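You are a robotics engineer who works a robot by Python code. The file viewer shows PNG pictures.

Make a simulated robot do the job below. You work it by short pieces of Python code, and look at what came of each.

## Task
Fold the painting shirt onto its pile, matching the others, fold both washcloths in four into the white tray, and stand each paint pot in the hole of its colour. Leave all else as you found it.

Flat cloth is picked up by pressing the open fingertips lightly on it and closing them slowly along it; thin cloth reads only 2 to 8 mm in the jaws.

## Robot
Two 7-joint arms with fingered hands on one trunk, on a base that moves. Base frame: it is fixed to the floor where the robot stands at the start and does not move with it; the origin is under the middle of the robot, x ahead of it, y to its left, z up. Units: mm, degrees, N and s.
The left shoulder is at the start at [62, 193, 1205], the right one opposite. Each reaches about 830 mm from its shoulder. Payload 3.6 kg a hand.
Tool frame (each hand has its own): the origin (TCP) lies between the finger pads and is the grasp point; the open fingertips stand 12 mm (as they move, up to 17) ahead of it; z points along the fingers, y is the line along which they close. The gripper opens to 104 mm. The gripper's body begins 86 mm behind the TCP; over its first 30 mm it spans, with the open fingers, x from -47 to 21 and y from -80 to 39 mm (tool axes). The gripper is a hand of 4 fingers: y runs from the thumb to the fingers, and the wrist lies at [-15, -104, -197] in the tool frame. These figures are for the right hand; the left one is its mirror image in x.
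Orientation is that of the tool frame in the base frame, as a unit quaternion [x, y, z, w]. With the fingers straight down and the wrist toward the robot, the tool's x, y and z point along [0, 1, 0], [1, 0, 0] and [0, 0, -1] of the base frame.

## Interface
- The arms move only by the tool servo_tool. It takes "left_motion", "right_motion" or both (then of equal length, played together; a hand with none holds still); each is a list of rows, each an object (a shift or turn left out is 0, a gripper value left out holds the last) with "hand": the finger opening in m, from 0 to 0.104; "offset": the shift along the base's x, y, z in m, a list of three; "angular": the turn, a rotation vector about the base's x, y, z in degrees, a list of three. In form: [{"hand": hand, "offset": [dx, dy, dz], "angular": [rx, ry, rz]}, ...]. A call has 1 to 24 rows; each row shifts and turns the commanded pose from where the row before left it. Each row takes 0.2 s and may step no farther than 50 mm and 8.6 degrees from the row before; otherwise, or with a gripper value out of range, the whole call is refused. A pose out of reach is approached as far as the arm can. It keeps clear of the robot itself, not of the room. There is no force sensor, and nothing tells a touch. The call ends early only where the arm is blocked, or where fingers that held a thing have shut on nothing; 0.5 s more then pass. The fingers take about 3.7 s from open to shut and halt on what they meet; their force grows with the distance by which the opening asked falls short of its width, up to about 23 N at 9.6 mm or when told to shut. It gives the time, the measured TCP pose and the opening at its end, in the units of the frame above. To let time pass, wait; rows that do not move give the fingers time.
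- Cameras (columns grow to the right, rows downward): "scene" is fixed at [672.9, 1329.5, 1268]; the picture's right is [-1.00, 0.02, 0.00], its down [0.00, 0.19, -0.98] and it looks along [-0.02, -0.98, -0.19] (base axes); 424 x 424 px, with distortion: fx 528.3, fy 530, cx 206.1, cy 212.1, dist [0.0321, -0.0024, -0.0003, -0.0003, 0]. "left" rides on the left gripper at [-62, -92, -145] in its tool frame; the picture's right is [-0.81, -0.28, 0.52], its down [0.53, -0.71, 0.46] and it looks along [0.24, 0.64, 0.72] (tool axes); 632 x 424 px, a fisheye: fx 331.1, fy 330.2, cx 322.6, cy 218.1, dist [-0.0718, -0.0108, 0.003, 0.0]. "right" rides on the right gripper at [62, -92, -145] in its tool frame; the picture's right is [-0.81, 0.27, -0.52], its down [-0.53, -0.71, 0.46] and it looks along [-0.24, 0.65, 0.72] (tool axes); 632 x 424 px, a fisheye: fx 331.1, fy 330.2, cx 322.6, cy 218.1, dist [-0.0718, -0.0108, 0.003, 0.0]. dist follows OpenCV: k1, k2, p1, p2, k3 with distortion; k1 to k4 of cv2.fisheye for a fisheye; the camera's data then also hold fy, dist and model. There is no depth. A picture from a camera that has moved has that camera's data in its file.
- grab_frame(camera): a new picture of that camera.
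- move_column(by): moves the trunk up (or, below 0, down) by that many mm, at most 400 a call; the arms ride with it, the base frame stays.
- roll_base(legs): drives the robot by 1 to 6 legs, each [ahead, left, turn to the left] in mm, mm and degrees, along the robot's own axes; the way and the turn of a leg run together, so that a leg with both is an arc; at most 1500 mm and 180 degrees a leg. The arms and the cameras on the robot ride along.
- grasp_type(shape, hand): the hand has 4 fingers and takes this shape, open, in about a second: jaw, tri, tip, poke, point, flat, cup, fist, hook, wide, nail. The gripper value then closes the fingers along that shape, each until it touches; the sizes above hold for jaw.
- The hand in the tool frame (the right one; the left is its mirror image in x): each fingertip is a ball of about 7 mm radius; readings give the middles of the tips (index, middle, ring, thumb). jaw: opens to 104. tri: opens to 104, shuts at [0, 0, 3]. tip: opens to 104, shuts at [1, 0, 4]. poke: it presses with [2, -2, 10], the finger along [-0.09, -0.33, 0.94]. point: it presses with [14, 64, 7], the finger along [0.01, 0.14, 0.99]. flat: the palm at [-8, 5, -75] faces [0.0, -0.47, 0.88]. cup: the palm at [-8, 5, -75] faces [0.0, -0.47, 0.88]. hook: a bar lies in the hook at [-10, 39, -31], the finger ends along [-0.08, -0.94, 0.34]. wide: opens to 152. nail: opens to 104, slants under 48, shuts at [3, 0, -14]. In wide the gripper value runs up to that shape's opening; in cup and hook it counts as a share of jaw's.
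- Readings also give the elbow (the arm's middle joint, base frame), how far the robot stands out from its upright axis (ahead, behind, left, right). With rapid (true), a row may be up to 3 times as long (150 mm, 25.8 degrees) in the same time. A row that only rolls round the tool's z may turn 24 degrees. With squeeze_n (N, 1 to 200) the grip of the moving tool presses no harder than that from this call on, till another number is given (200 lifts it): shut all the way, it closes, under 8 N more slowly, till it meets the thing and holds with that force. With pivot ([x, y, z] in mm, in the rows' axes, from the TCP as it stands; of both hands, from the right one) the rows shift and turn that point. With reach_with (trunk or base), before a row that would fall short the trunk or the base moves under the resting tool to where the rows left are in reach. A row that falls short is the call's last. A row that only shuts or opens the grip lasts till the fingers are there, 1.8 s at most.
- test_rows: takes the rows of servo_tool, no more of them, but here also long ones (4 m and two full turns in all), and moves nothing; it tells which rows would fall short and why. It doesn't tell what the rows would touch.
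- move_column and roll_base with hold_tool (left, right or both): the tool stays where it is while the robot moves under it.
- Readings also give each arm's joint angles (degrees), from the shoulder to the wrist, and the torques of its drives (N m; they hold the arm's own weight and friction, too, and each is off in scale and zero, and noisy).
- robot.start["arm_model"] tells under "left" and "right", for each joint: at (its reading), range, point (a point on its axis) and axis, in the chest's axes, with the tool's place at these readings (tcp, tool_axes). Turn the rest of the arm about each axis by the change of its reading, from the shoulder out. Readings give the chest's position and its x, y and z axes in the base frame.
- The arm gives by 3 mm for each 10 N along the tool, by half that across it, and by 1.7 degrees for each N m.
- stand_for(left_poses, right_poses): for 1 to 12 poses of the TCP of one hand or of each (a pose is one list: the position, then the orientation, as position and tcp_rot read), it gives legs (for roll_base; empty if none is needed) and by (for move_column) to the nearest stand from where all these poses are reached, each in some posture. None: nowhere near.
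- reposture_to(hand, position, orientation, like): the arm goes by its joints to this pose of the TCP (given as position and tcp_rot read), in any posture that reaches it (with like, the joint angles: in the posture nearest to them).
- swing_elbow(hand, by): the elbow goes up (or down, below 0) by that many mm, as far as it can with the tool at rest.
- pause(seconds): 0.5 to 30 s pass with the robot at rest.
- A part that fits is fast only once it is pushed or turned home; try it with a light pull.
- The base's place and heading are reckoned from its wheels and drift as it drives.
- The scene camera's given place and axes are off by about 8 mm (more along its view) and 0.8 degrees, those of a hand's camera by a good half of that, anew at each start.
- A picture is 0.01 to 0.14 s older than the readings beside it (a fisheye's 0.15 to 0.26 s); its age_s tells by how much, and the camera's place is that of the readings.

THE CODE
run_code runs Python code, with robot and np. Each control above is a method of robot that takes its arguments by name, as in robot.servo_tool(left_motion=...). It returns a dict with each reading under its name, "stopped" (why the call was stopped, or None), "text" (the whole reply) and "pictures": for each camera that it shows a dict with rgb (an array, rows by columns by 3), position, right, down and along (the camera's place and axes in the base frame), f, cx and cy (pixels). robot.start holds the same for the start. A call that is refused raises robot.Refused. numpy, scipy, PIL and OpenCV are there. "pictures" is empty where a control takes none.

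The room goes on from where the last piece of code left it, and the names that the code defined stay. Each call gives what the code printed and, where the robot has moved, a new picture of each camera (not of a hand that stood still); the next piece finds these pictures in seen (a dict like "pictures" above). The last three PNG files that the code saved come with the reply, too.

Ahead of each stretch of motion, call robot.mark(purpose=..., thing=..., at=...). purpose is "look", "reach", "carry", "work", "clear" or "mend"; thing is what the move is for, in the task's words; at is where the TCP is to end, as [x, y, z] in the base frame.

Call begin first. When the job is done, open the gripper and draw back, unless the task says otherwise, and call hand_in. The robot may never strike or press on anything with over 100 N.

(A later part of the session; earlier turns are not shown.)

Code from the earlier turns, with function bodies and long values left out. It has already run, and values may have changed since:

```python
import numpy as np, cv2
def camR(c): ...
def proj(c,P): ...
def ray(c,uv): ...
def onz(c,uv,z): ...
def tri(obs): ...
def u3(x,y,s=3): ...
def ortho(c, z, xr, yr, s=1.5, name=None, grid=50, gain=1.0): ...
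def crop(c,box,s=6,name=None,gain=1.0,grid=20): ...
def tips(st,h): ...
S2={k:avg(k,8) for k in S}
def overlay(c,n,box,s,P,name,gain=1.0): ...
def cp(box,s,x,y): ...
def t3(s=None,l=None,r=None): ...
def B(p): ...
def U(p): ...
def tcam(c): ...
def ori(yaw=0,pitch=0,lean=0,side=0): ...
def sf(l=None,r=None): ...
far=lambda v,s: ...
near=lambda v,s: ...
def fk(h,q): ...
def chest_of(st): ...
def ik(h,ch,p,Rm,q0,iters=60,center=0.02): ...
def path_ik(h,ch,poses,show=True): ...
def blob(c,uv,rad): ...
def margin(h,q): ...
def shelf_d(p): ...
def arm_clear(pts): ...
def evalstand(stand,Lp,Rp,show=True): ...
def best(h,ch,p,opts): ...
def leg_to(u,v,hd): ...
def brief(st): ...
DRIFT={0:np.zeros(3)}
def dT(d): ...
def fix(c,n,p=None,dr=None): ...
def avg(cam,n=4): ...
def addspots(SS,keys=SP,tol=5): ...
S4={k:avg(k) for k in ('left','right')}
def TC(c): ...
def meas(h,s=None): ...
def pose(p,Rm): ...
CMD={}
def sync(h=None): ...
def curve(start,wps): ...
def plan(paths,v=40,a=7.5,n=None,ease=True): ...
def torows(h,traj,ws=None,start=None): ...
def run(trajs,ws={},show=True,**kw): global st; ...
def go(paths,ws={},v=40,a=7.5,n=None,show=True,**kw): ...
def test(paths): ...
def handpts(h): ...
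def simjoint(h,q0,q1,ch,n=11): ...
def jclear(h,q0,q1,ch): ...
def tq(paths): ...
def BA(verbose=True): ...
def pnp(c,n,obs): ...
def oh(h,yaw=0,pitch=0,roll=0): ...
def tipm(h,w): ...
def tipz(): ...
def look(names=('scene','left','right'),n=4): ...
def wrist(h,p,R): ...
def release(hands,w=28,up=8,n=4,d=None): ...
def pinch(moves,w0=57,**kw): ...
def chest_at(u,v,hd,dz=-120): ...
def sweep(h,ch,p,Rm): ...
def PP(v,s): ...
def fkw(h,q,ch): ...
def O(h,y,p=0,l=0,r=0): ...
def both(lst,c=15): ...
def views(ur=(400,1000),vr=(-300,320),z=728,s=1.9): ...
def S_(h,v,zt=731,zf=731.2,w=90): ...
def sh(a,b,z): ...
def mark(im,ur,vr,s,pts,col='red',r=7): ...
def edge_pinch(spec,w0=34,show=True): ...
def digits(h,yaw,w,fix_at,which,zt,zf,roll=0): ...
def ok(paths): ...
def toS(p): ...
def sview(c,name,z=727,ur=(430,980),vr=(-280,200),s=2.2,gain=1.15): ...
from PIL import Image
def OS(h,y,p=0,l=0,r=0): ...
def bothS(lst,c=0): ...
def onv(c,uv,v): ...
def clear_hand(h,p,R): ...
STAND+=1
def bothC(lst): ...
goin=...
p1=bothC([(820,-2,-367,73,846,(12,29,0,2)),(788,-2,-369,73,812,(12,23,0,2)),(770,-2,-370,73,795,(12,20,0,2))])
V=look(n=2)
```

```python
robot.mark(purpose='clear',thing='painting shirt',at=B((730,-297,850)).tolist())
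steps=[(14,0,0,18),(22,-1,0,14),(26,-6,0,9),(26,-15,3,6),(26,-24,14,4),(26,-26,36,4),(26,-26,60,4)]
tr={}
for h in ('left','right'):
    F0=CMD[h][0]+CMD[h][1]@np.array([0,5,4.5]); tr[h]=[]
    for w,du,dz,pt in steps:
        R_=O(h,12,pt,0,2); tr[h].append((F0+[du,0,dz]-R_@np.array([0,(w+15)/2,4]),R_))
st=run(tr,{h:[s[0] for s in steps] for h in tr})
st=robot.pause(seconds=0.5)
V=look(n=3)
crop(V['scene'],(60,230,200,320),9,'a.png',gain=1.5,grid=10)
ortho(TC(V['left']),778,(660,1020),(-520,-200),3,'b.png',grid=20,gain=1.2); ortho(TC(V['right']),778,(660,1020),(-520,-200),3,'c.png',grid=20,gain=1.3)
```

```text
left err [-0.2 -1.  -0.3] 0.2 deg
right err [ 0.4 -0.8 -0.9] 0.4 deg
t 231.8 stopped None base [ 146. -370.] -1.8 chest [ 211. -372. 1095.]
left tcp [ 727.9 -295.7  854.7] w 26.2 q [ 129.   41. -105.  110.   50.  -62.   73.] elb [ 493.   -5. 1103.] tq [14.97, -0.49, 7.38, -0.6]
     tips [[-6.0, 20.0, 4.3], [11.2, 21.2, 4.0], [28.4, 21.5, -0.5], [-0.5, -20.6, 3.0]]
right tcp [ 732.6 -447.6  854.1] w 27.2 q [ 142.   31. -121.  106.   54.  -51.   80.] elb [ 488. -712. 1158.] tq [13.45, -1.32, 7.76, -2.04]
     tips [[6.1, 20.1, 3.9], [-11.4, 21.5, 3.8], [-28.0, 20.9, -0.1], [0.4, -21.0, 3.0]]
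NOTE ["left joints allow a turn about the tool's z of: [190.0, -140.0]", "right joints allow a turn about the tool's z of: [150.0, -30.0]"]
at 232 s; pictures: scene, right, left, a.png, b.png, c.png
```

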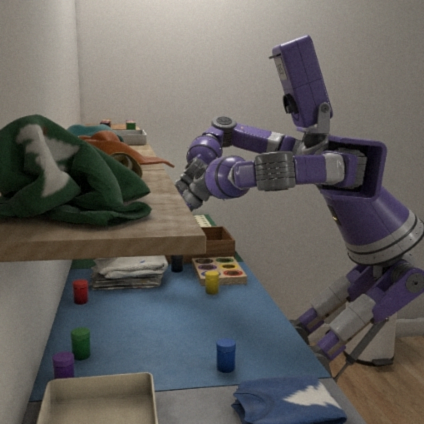

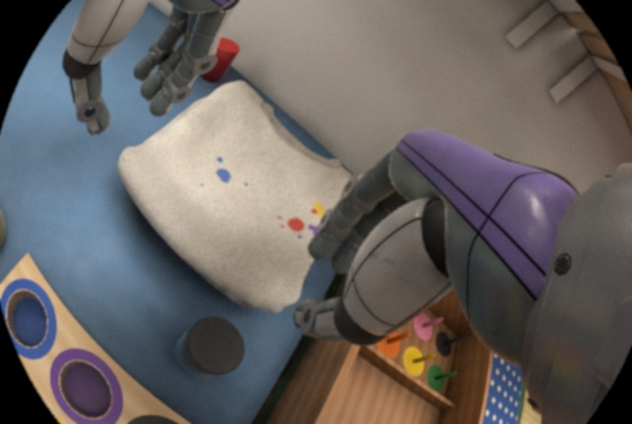

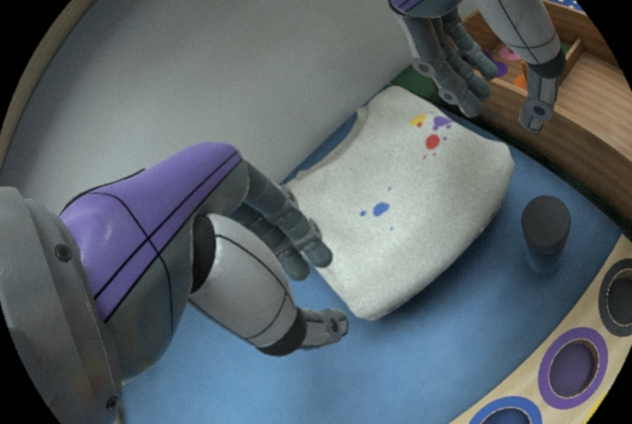

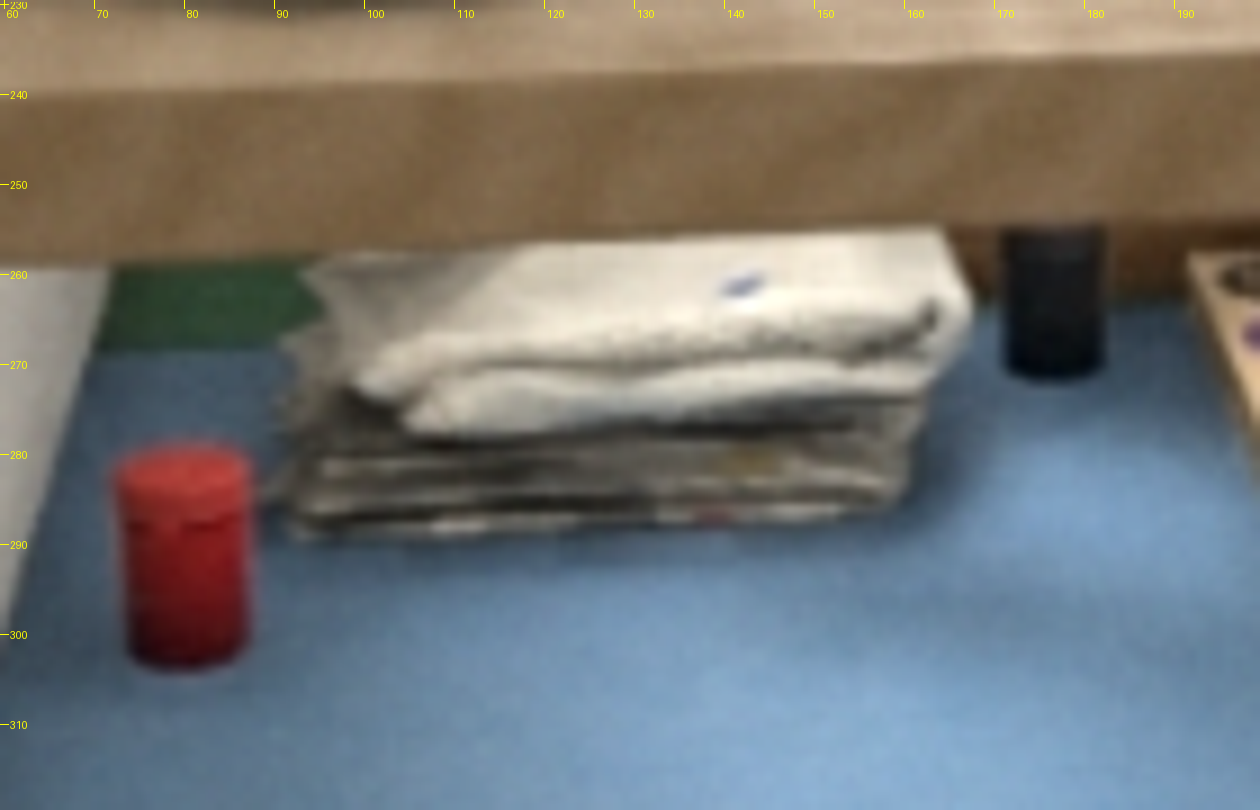

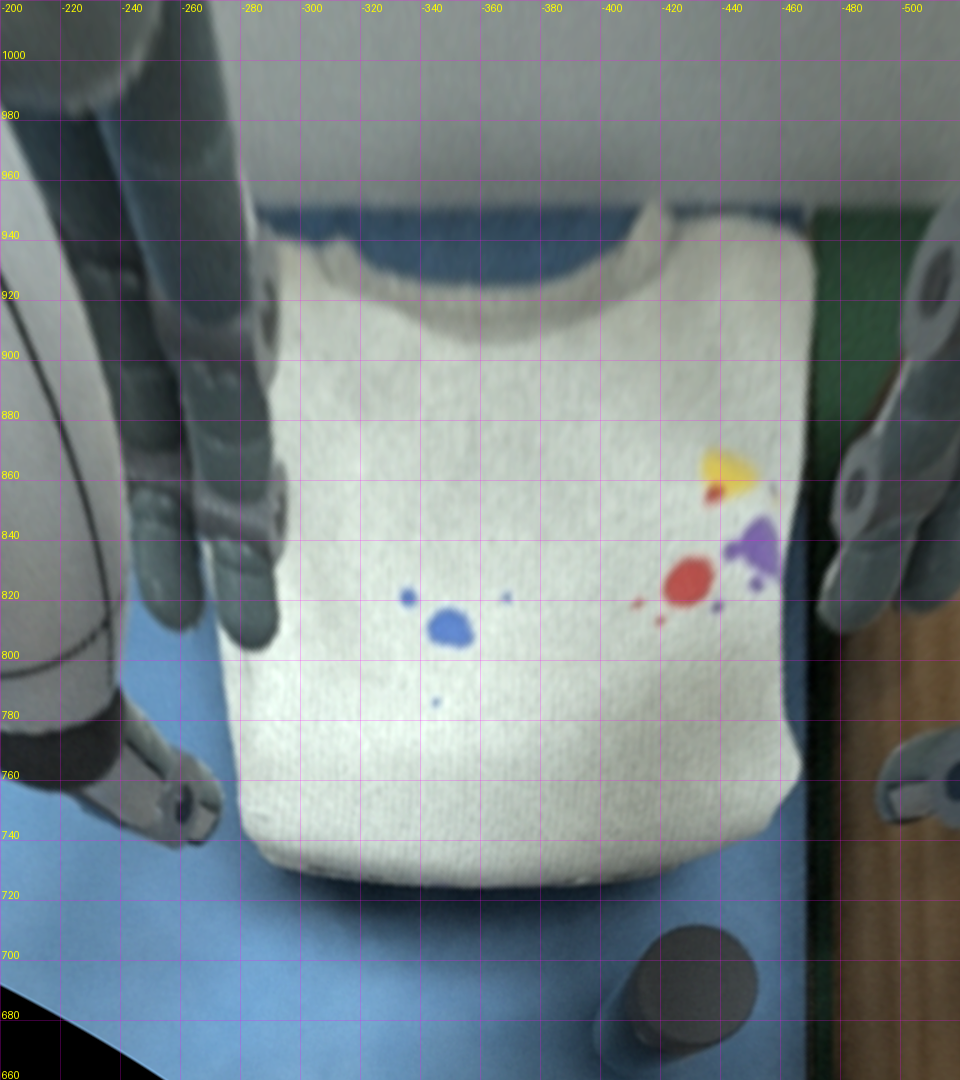

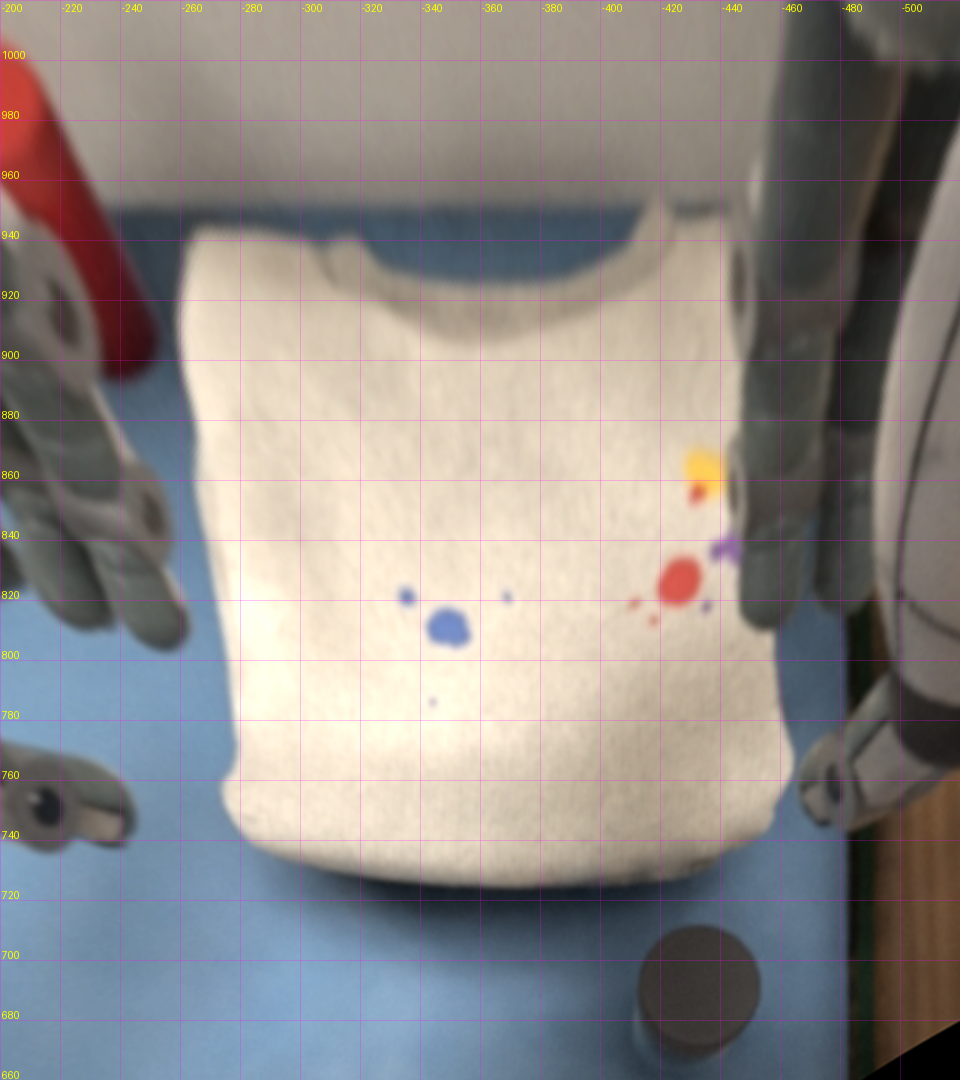

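```python
c4=dict(S4['left']); ortho(TC(c4),726,(700,980),(-150,170),3,'a.png',grid=20,gain=1.1)
crop(V['left'],(270,70,450,230),6,'b.png',gain=1.3)
crop(V['right'],(200,60,380,220),6,'c.png',gain=1.3)
```

```text
at 232 s; pictures: a.png, b.png, c.png
```

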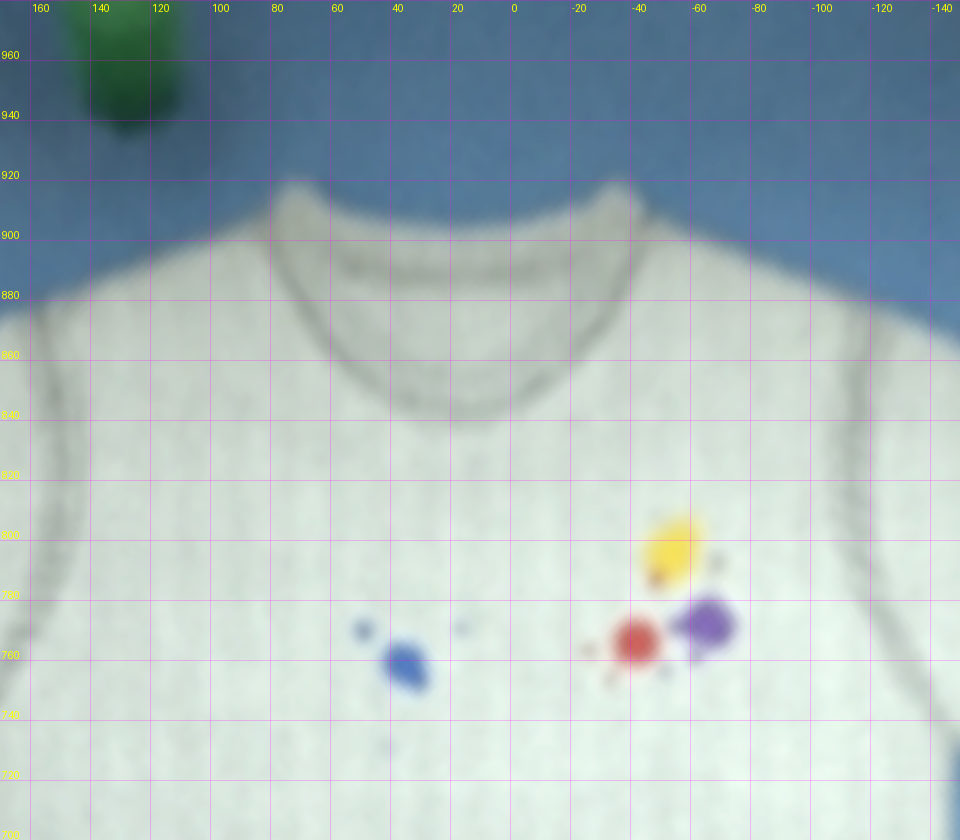

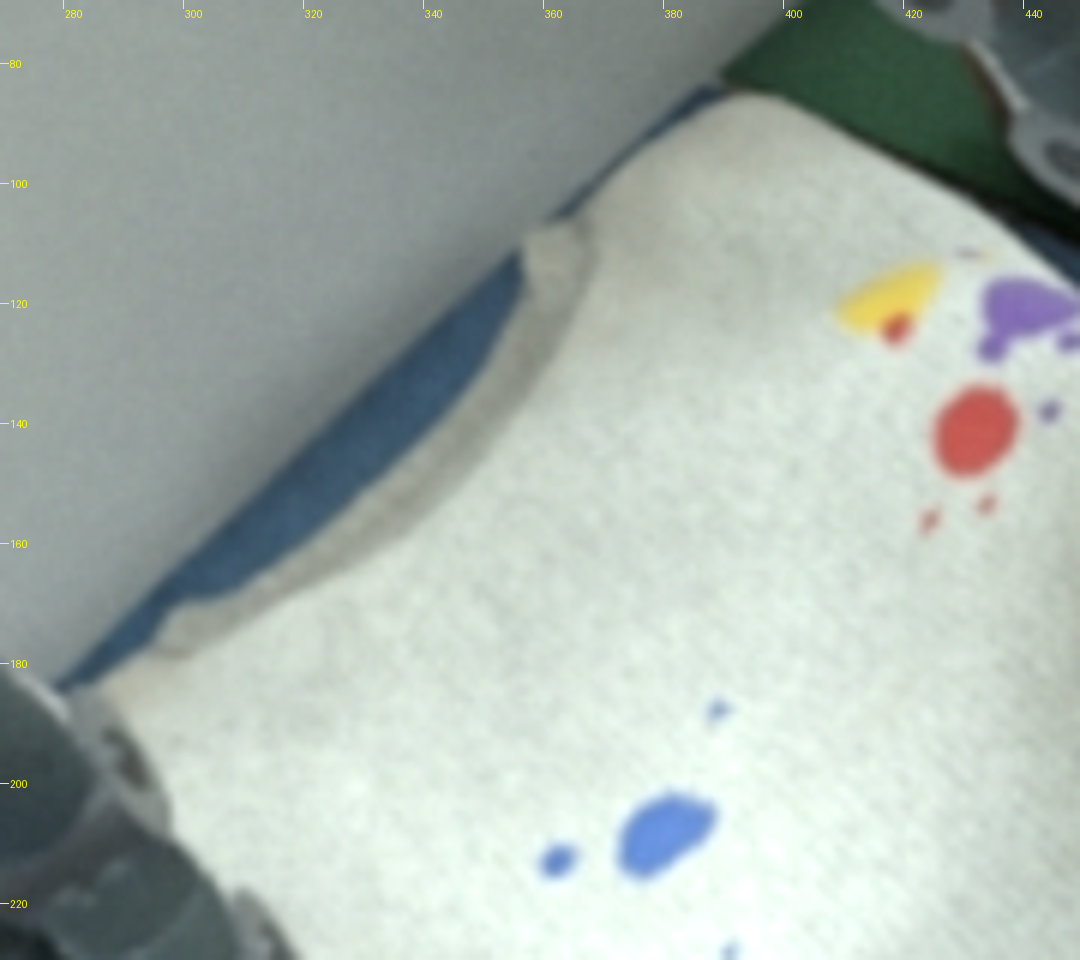

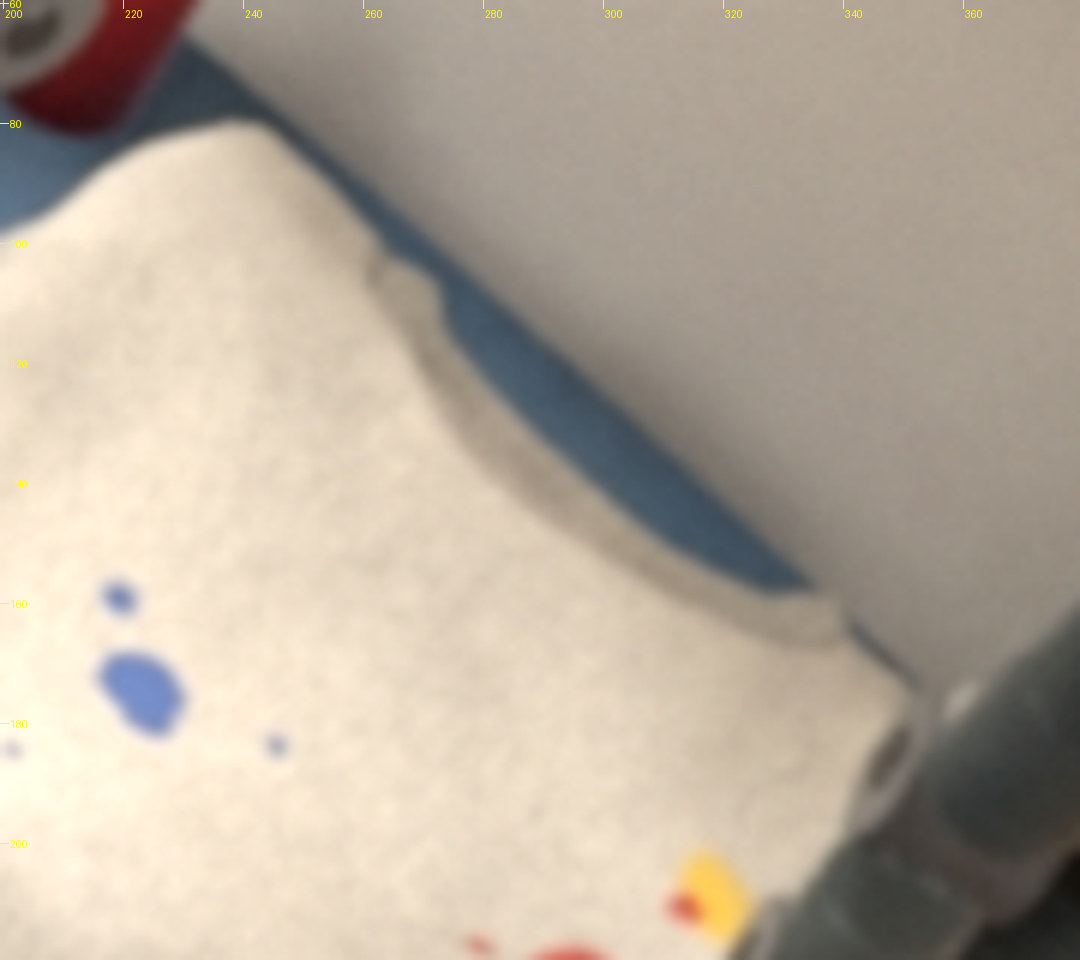

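```python
cl=TC(V['left']); cr=TC(V['right']); cs=TC(V['scene'])
for nm,pl,pr in [('blue',(380.7,208.7),(223,175)),('red',(432,141.3),(296,224.5)),('tipR',(357,109),(336,158.5)),('tipL',(303,170),(272.5,107)),('neck mid',(332,148.5),(297,141.5))]:
    print(nm,tri([(cl,pl),(cr,pr)]))
print('fold (scene)',onv(cs,(167.3,264),-285),'pile fold',onv(cs,(162.5,273),-288))
for i,k in enumerate(['left','right']):
    c4=dict(S4[k]); ortho(TC(c4),1160,(720,1060),(-240,300),2.4,['a.png','b.png'][i],grid=20,gain=1.2)
ortho(TC(dict(S2['right'],name='right',stand=0)),1160,(720,1060),(-240,300),2.4,'c.png',grid=20,gain=1.2)
```

```text
blue (array([ 807.2, -350.4,  780.9]), [0.16474248149004253, 0.1998310036283215])
red (array([ 817.4, -426. ,  786.7]), [0.026119440874577942, 0.060998500502212])
tipR (array([ 947.2, -415.8,  780.7]), [0.46667542297109615, 0.4484096895388143])
tipL (array([ 939.2, -318.8,  777.2]), [1.2492765905875367, 1.2691425080616594])
neck mid (array([ 984. , -363.5,  736.4]), [1.3599629622060165, 1.3338603433445246])
fold (scene) [ 731.5 -285.   793.2] pile fold [ 745.9 -288.   764.9]
at 232 s; pictures: a.png, b.png, c.png
```

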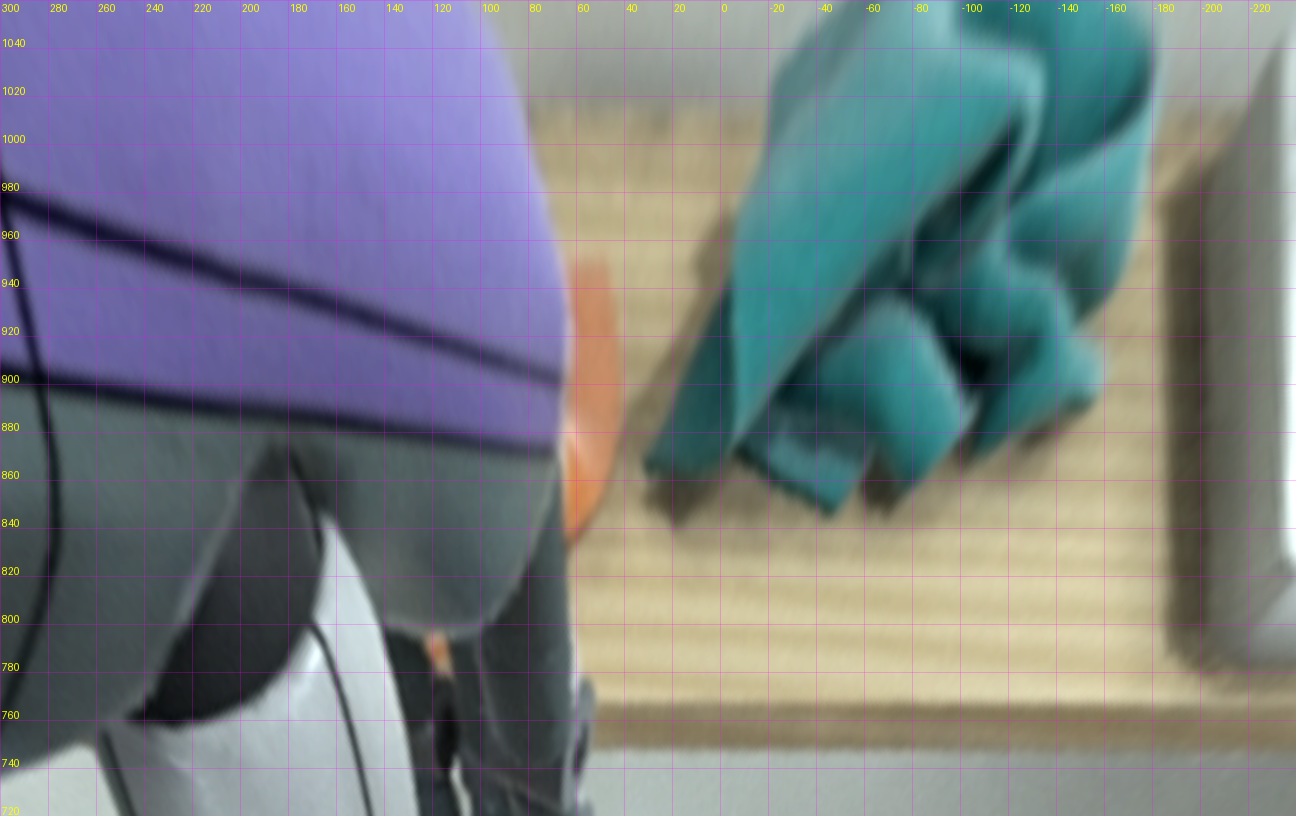

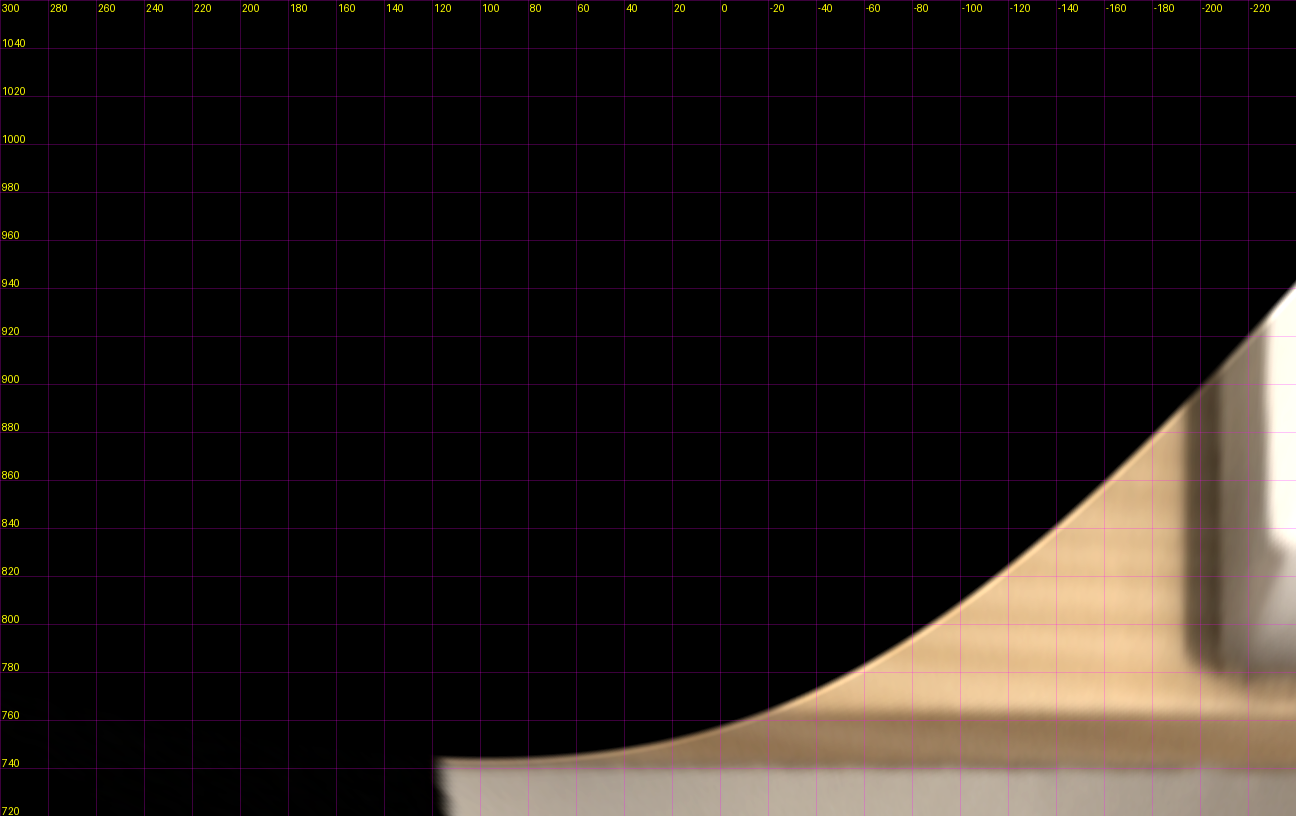

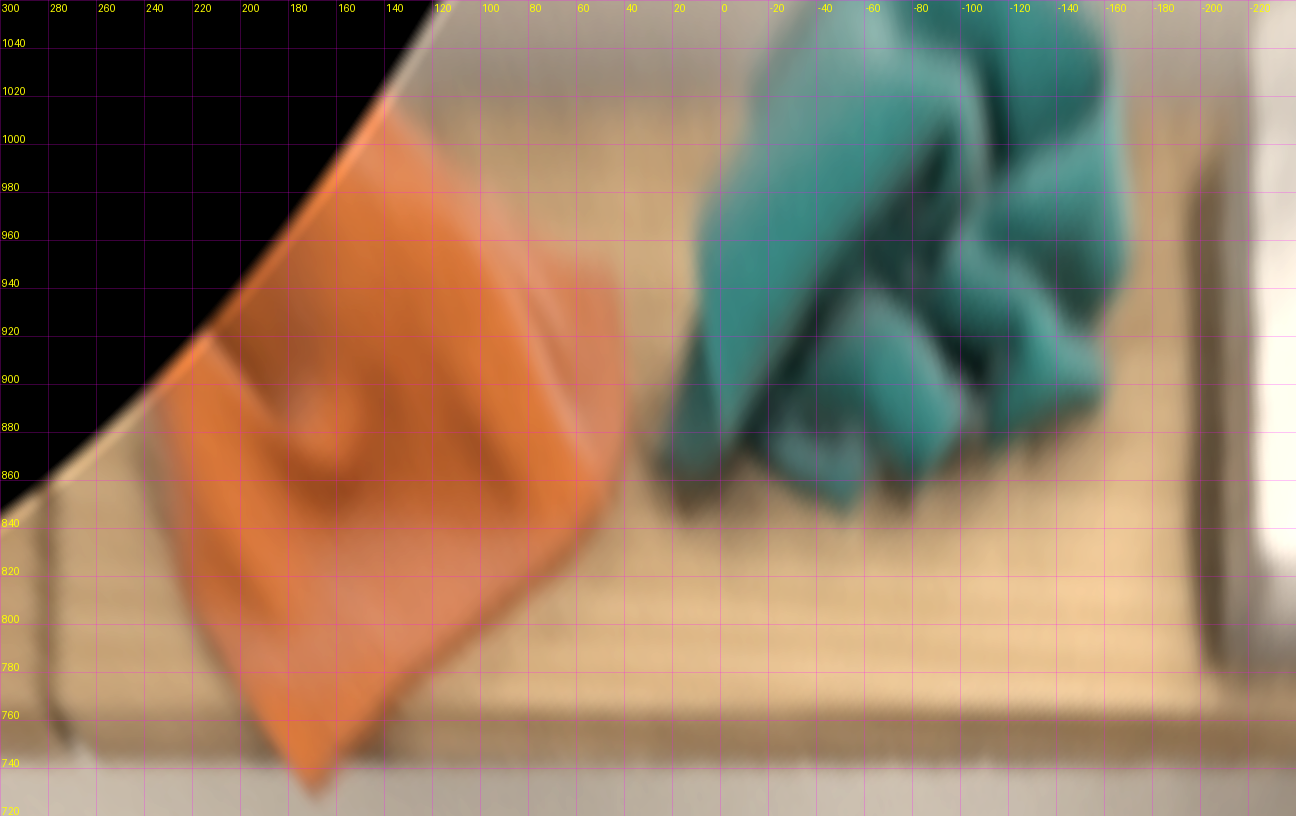

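```python
robot.mark(purpose='reach',thing='orange washcloth',at=B((700,200,1260)).tolist())
paths={'left':[((655,-280,930),O('left',12,8)),((615,-255,1060),O('left',12,14)),((615,-240,1170),O('left',12,18))],
       'right':[((655,-470,930),O('right',12,8)),((607,-505,1060),O('right',12,14)),((607,-530,1170),O('right',12,18))]}
ok(paths)
st=go(paths,v=48,show=False)
st=robot.move_column(by=110); sync(); brief(st)
lg=leg_to(165,40,0); print(lg)
st=robot.roll_base(legs=[lg])
STAND+=1; DRIFT[STAND]=DRIFT[STAND-1].copy(); sync(); brief(st)
st=robot.pause(seconds=0.5)
V=look(n=3); V6=V
Image.fromarray(V['left']['rgb']).resize((1264,848)).save('b.png'); Image.fromarray(V['right']['rgb']).resize((1264,848)).save('c.png')
```

```text
t 237.0 stopped None base [ 146. -370.] -1.8 chest [ 191. -371. 1201.]
left tcp [ 616.  -241.5 1278.4] w 26.0 q [ 121.   44.  -42.  121.   70. -106.   52.] elb [ 454.   18. 1236.] tq [12.03, -0.55, 4.78, -2.11]
     tips [[-6.0, 20.0, 4.3], [11.2, 21.2, 4.0], [28.4, 21.5, -0.5], [-0.5, -20.6, 3.0]]
right tcp [ 607.8 -530.6 1277.6] w 27.2 q [ 121.   47.  -41.  120.   72. -102.   49.] elb [ 421. -785. 1233.] tq [10.79, -1.21, 5.36, -2.21]
     tips [[6.1, 20.1, 3.9], [-11.4, 21.5, 3.8], [-28.0, 20.9, -0.1], [0.4, -21.0, 3.0]]
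[12.47813702970228, 410.5841195838329, 1.799999999999999]
t 241.4 stopped None base [162.  39.] 0.1 chest [ 207.   38. 1201.]
left tcp [ 627.9  180.3 1279.3] w 26.0 q [ 122.   44.  -42.  121.   70. -106.   52.] elb [ 459.  434. 1237.] tq [11.75, -0.26, 4.77, -1.87]
     tips [[-6.0, 20.0, 4.3], [11.2, 21.2, 4.0], [28.4, 21.5, -0.5], [-0.5, -20.6, 3.0]]
right tcp [ 628.4 -108.8 1278.9] w 27.2 q [ 121.   47.  -41.  120.   72. -102.   49.] elb [ 449. -369. 1234.] tq [10.35, -0.73, 5.43, -2.07]
     tips [[6.1, 20.1, 3.9], [-11.4, 21.5, 3.8], [-28.0, 20.9, -0.1], [0.4, -21.0, 3.0]]
at 242 s; pictures: scene, right, left, b.png, c.png
```

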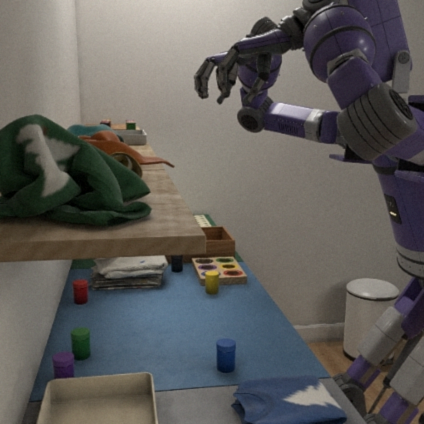

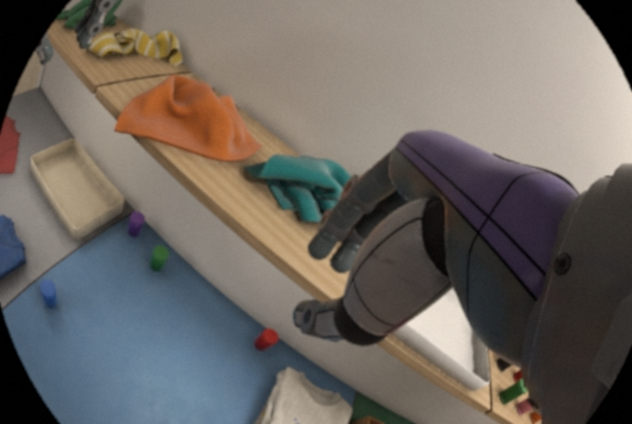

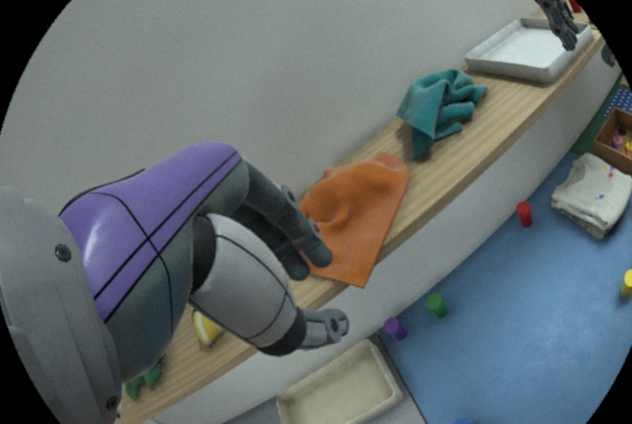

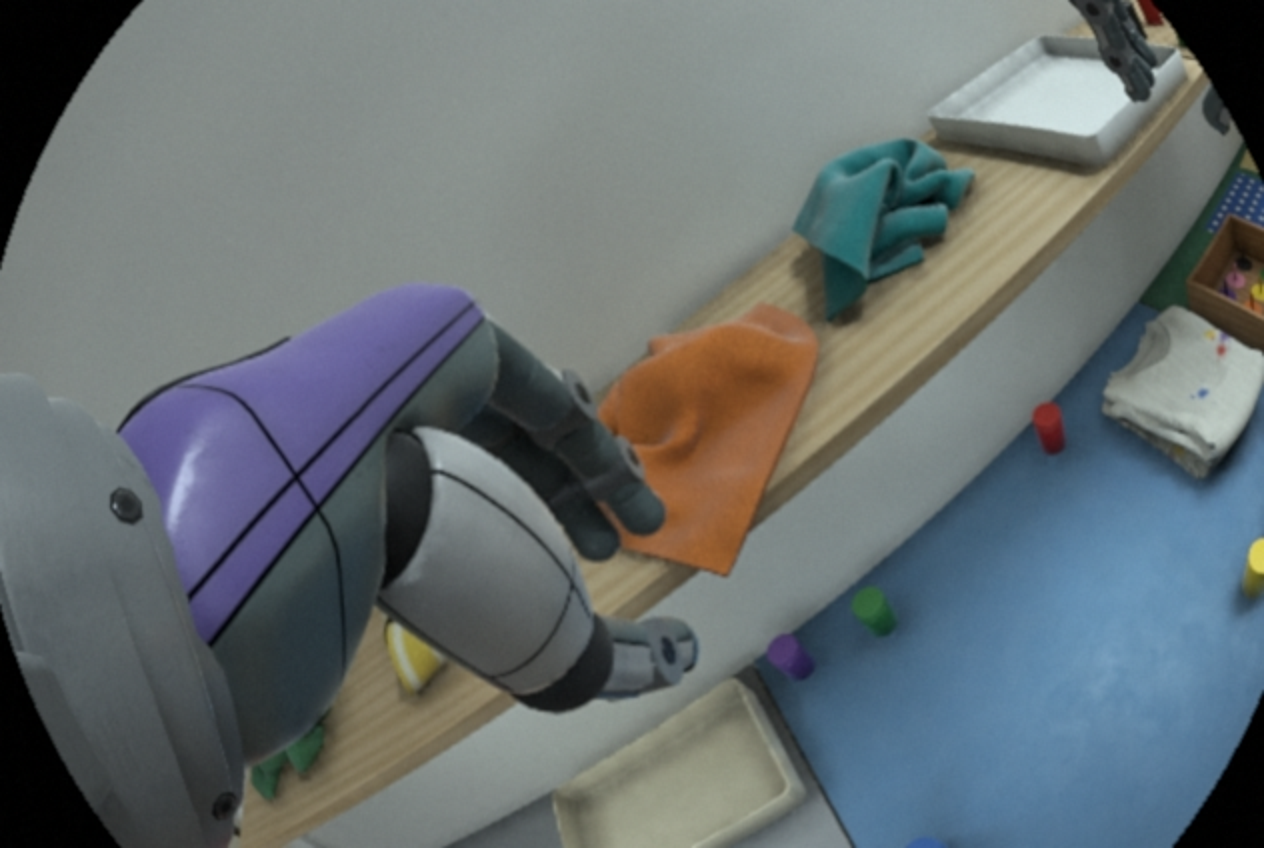

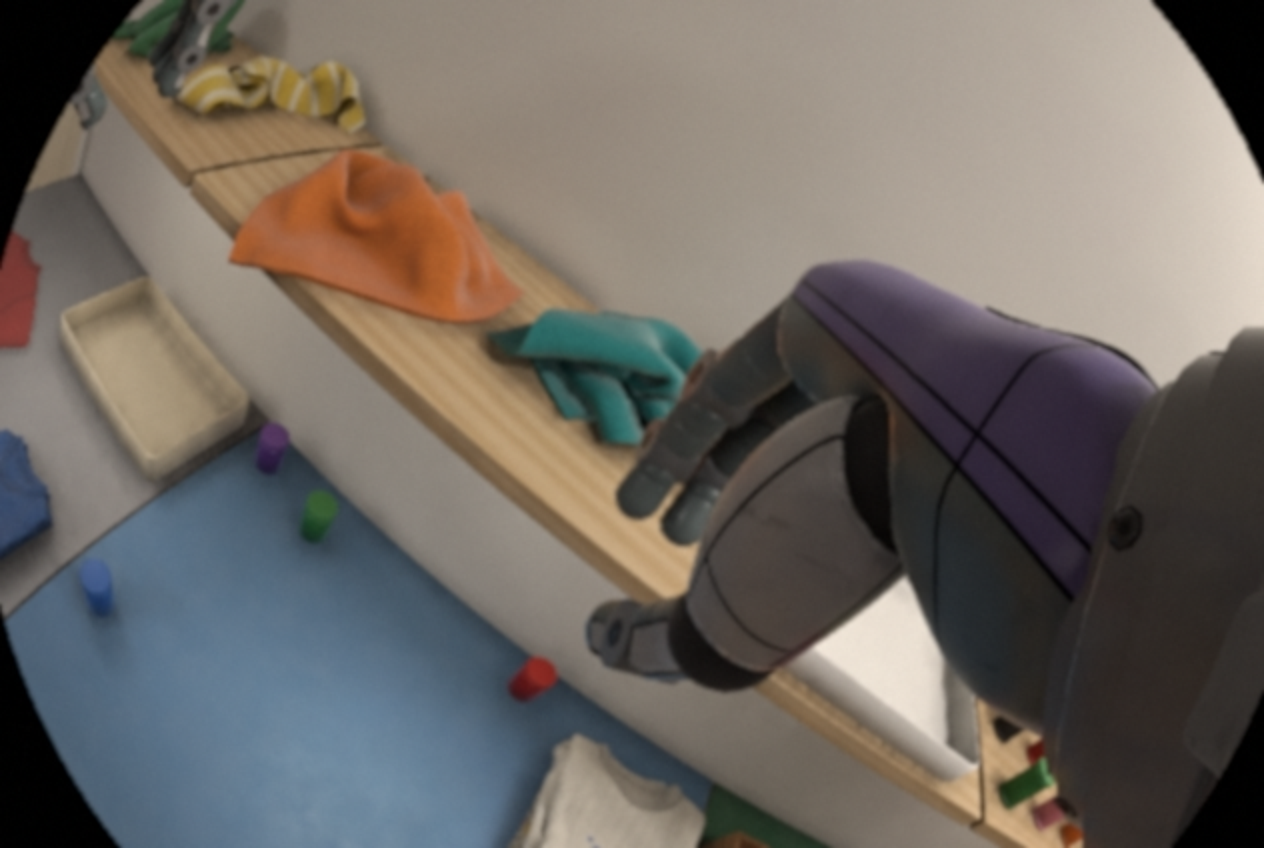

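```python
crop(V['left'],(285,60,505,300),5,'a.png',gain=1.5,grid=10)
crop(V['right'],(100,60,370,235),5,'b.png',gain=1.5,grid=10)
crop(V['scene'],(60,110,190,190),10,'c.png',gain=1.5,grid=10)
cl=TC(V['left']); cr=TC(V['right'])
print('tip',tri([(cl,(363,287)),(cr,(115,130.5))]))
print('red top',onz(cl,(523.7,207),781),onz(cr,(269,335.5),781),'green',onz(cl,(434.5,301),781),onz(cr,(160,251.5),781))
```

```text
tip (array([ 756.5,  186.3, 1139.6]), [0.14569821695998203, 0.10702540791588132])
red top [ 975.7 -198.3  781. ] [ 974.  -193.4  781. ] green [949.9 126.3 781. ] [950.5 129.9 781. ]
at 242 s; pictures: a.png, b.png, c.png
```

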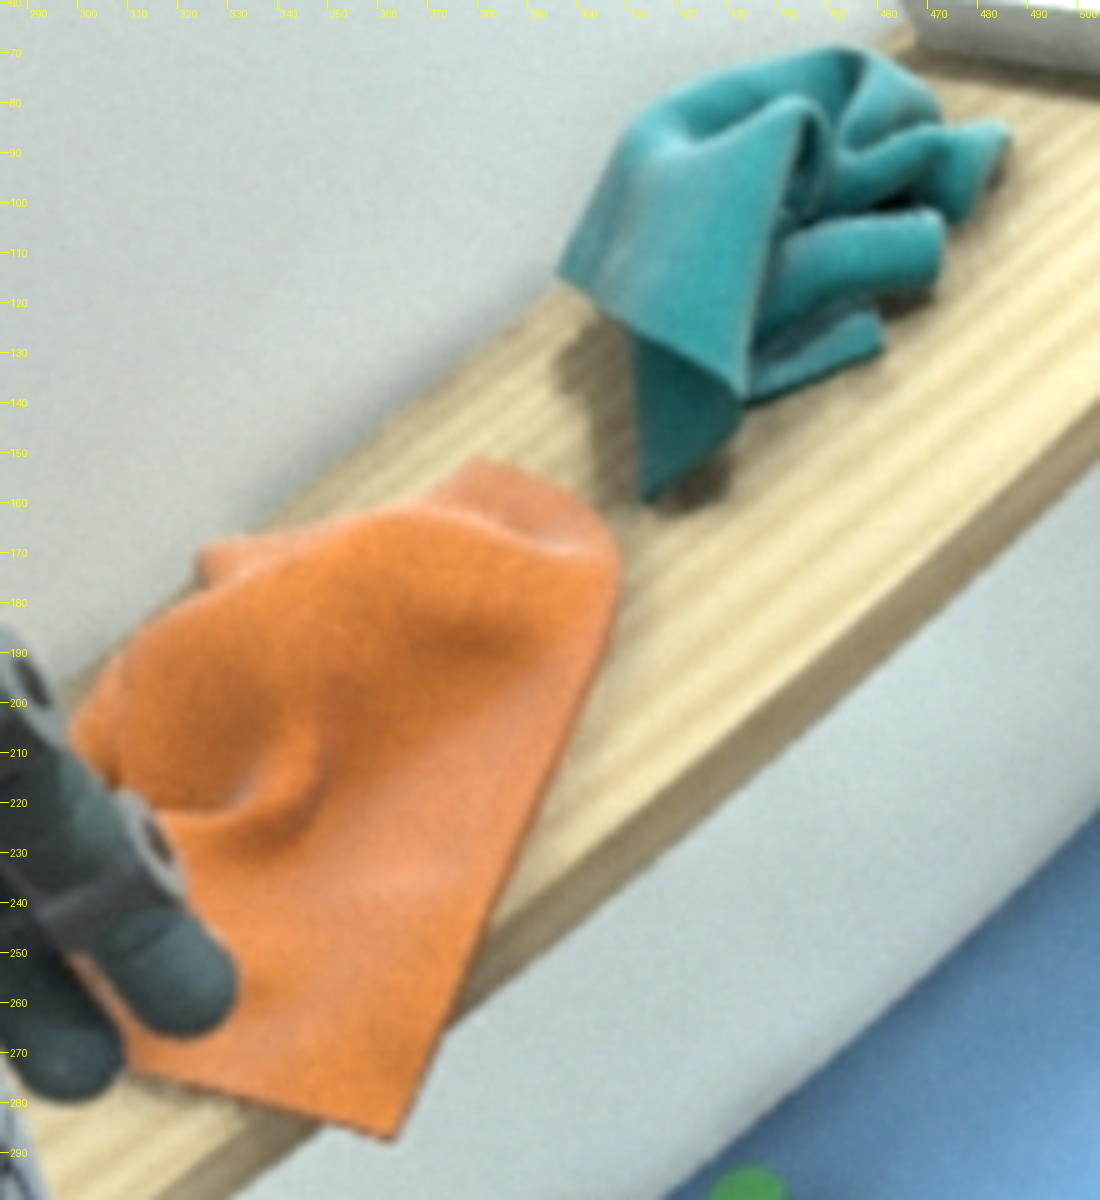

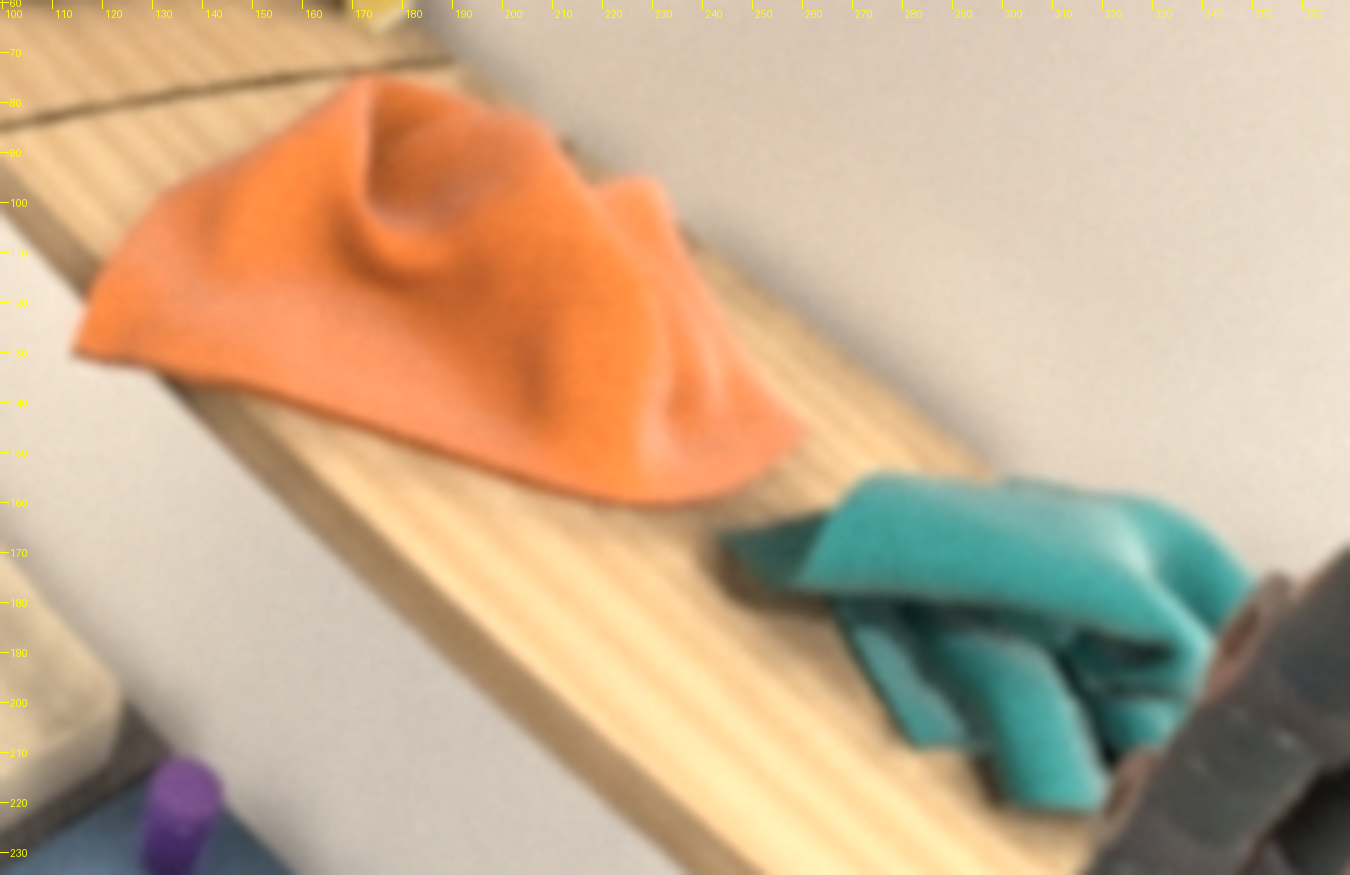

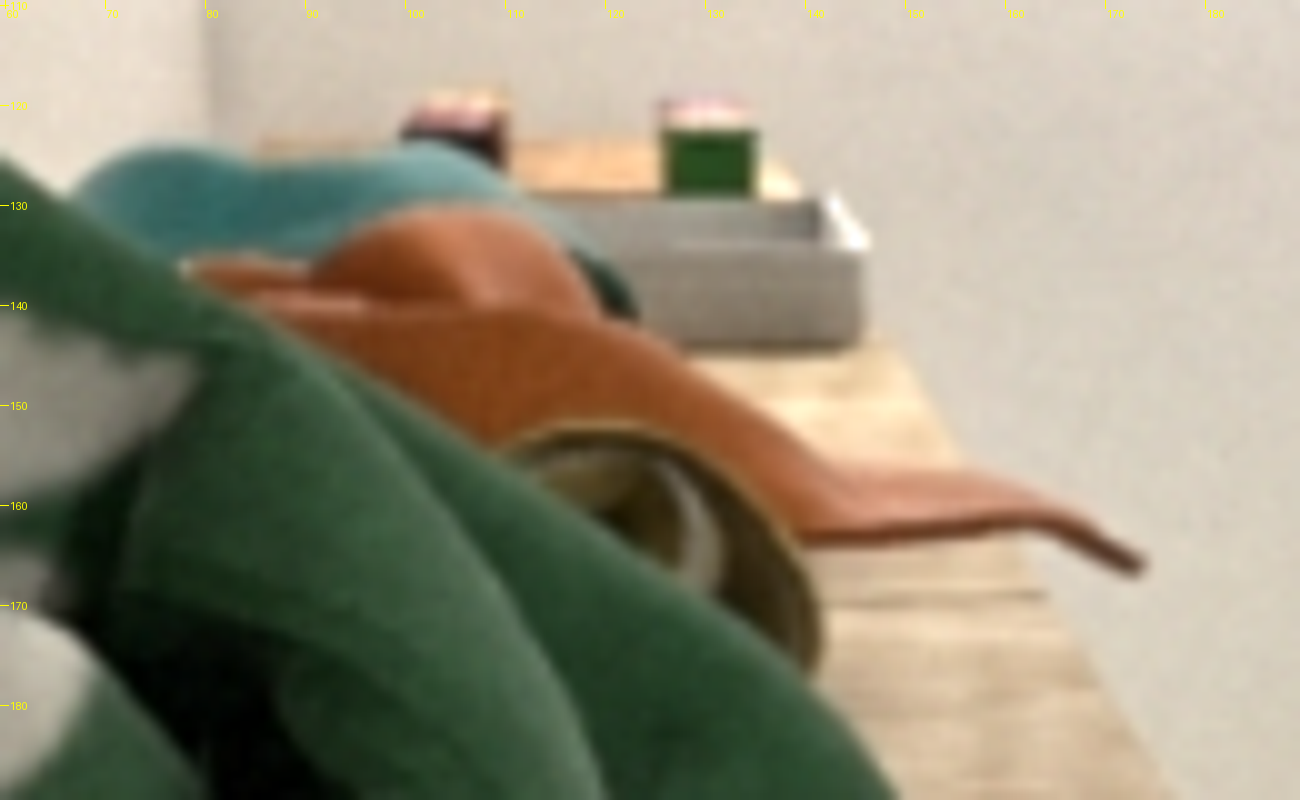

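```python
for nm,pl,pr in [('B',(380,151.5),(261,146)),('back',(323.5,170),(230,95)),('teal1',(413.5,160.5),(243.5,167)),('teal2',(433,138.5),(258.5,177)),('teal3',(395.5,114.5),(274,155)),('teal4',(461.5,130),(283,208.5))]:
    print(nm,tri([(cl,pl),(cr,pr)]))
E=np.array([onz(cl,p,1153) for p in [(376,258),(383,240),(392,220),(400,200),(406,182),(407.5,170),(404,162),(397,156.5),(388,153),(380,151.5)]]).reshape(-1,3)
print(np.round(E)); print(np.linalg.norm(np.diff(E,axis=0),axis=1).sum()+np.linalg.norm(E[0]-[756.5,186,1140]))
ortho(cl,1154,(720,1060),(-240,300),2.4,'a.png',grid=20,gain=1.3); ortho(cr,1154,(720,1060),(-240,300),2.4,'b.png',grid=20,gain=1.3)
```

```text
B (array([ 959.7,   48.6, 1154.2]), [0.13479040939555814, 0.099708982187719])
back (array([ 943.4,  138.1, 1198. ]), [0.059280727717518, 0.08966994903546786])
teal1 (array([ 877.9,   31.3, 1151.5]), [0.02770099424634351, 0.051407701512236434])
teal2 (array([ 850.3,   -1.5, 1173.3]), [1.2705490825616277, 1.2644432169058855])
teal3 (array([ 897.4,    8.5, 1201.2]), [9.214198844919308, 9.236036823876178])
teal4 (array([ 858.2,  -51.3, 1152.5]), [0.6306318769459597, 0.6986601005764052])
[[ 767.  155. 1153.]
 [ 784.  137. 1153.]
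 [ 802.  113. 1153.]
 [ 823.   88. 1153.]
 [ 846.   65. 1153.]
 [ 866.   49. 1153.]
 [ 889.   42. 1153.]
 [ 914.   40. 1153.]
 [ 941.   43. 1153.]
 [ 962.   48. 1153.]]
279.09644948711673
at 242 s; pictures: a.png, b.png
```

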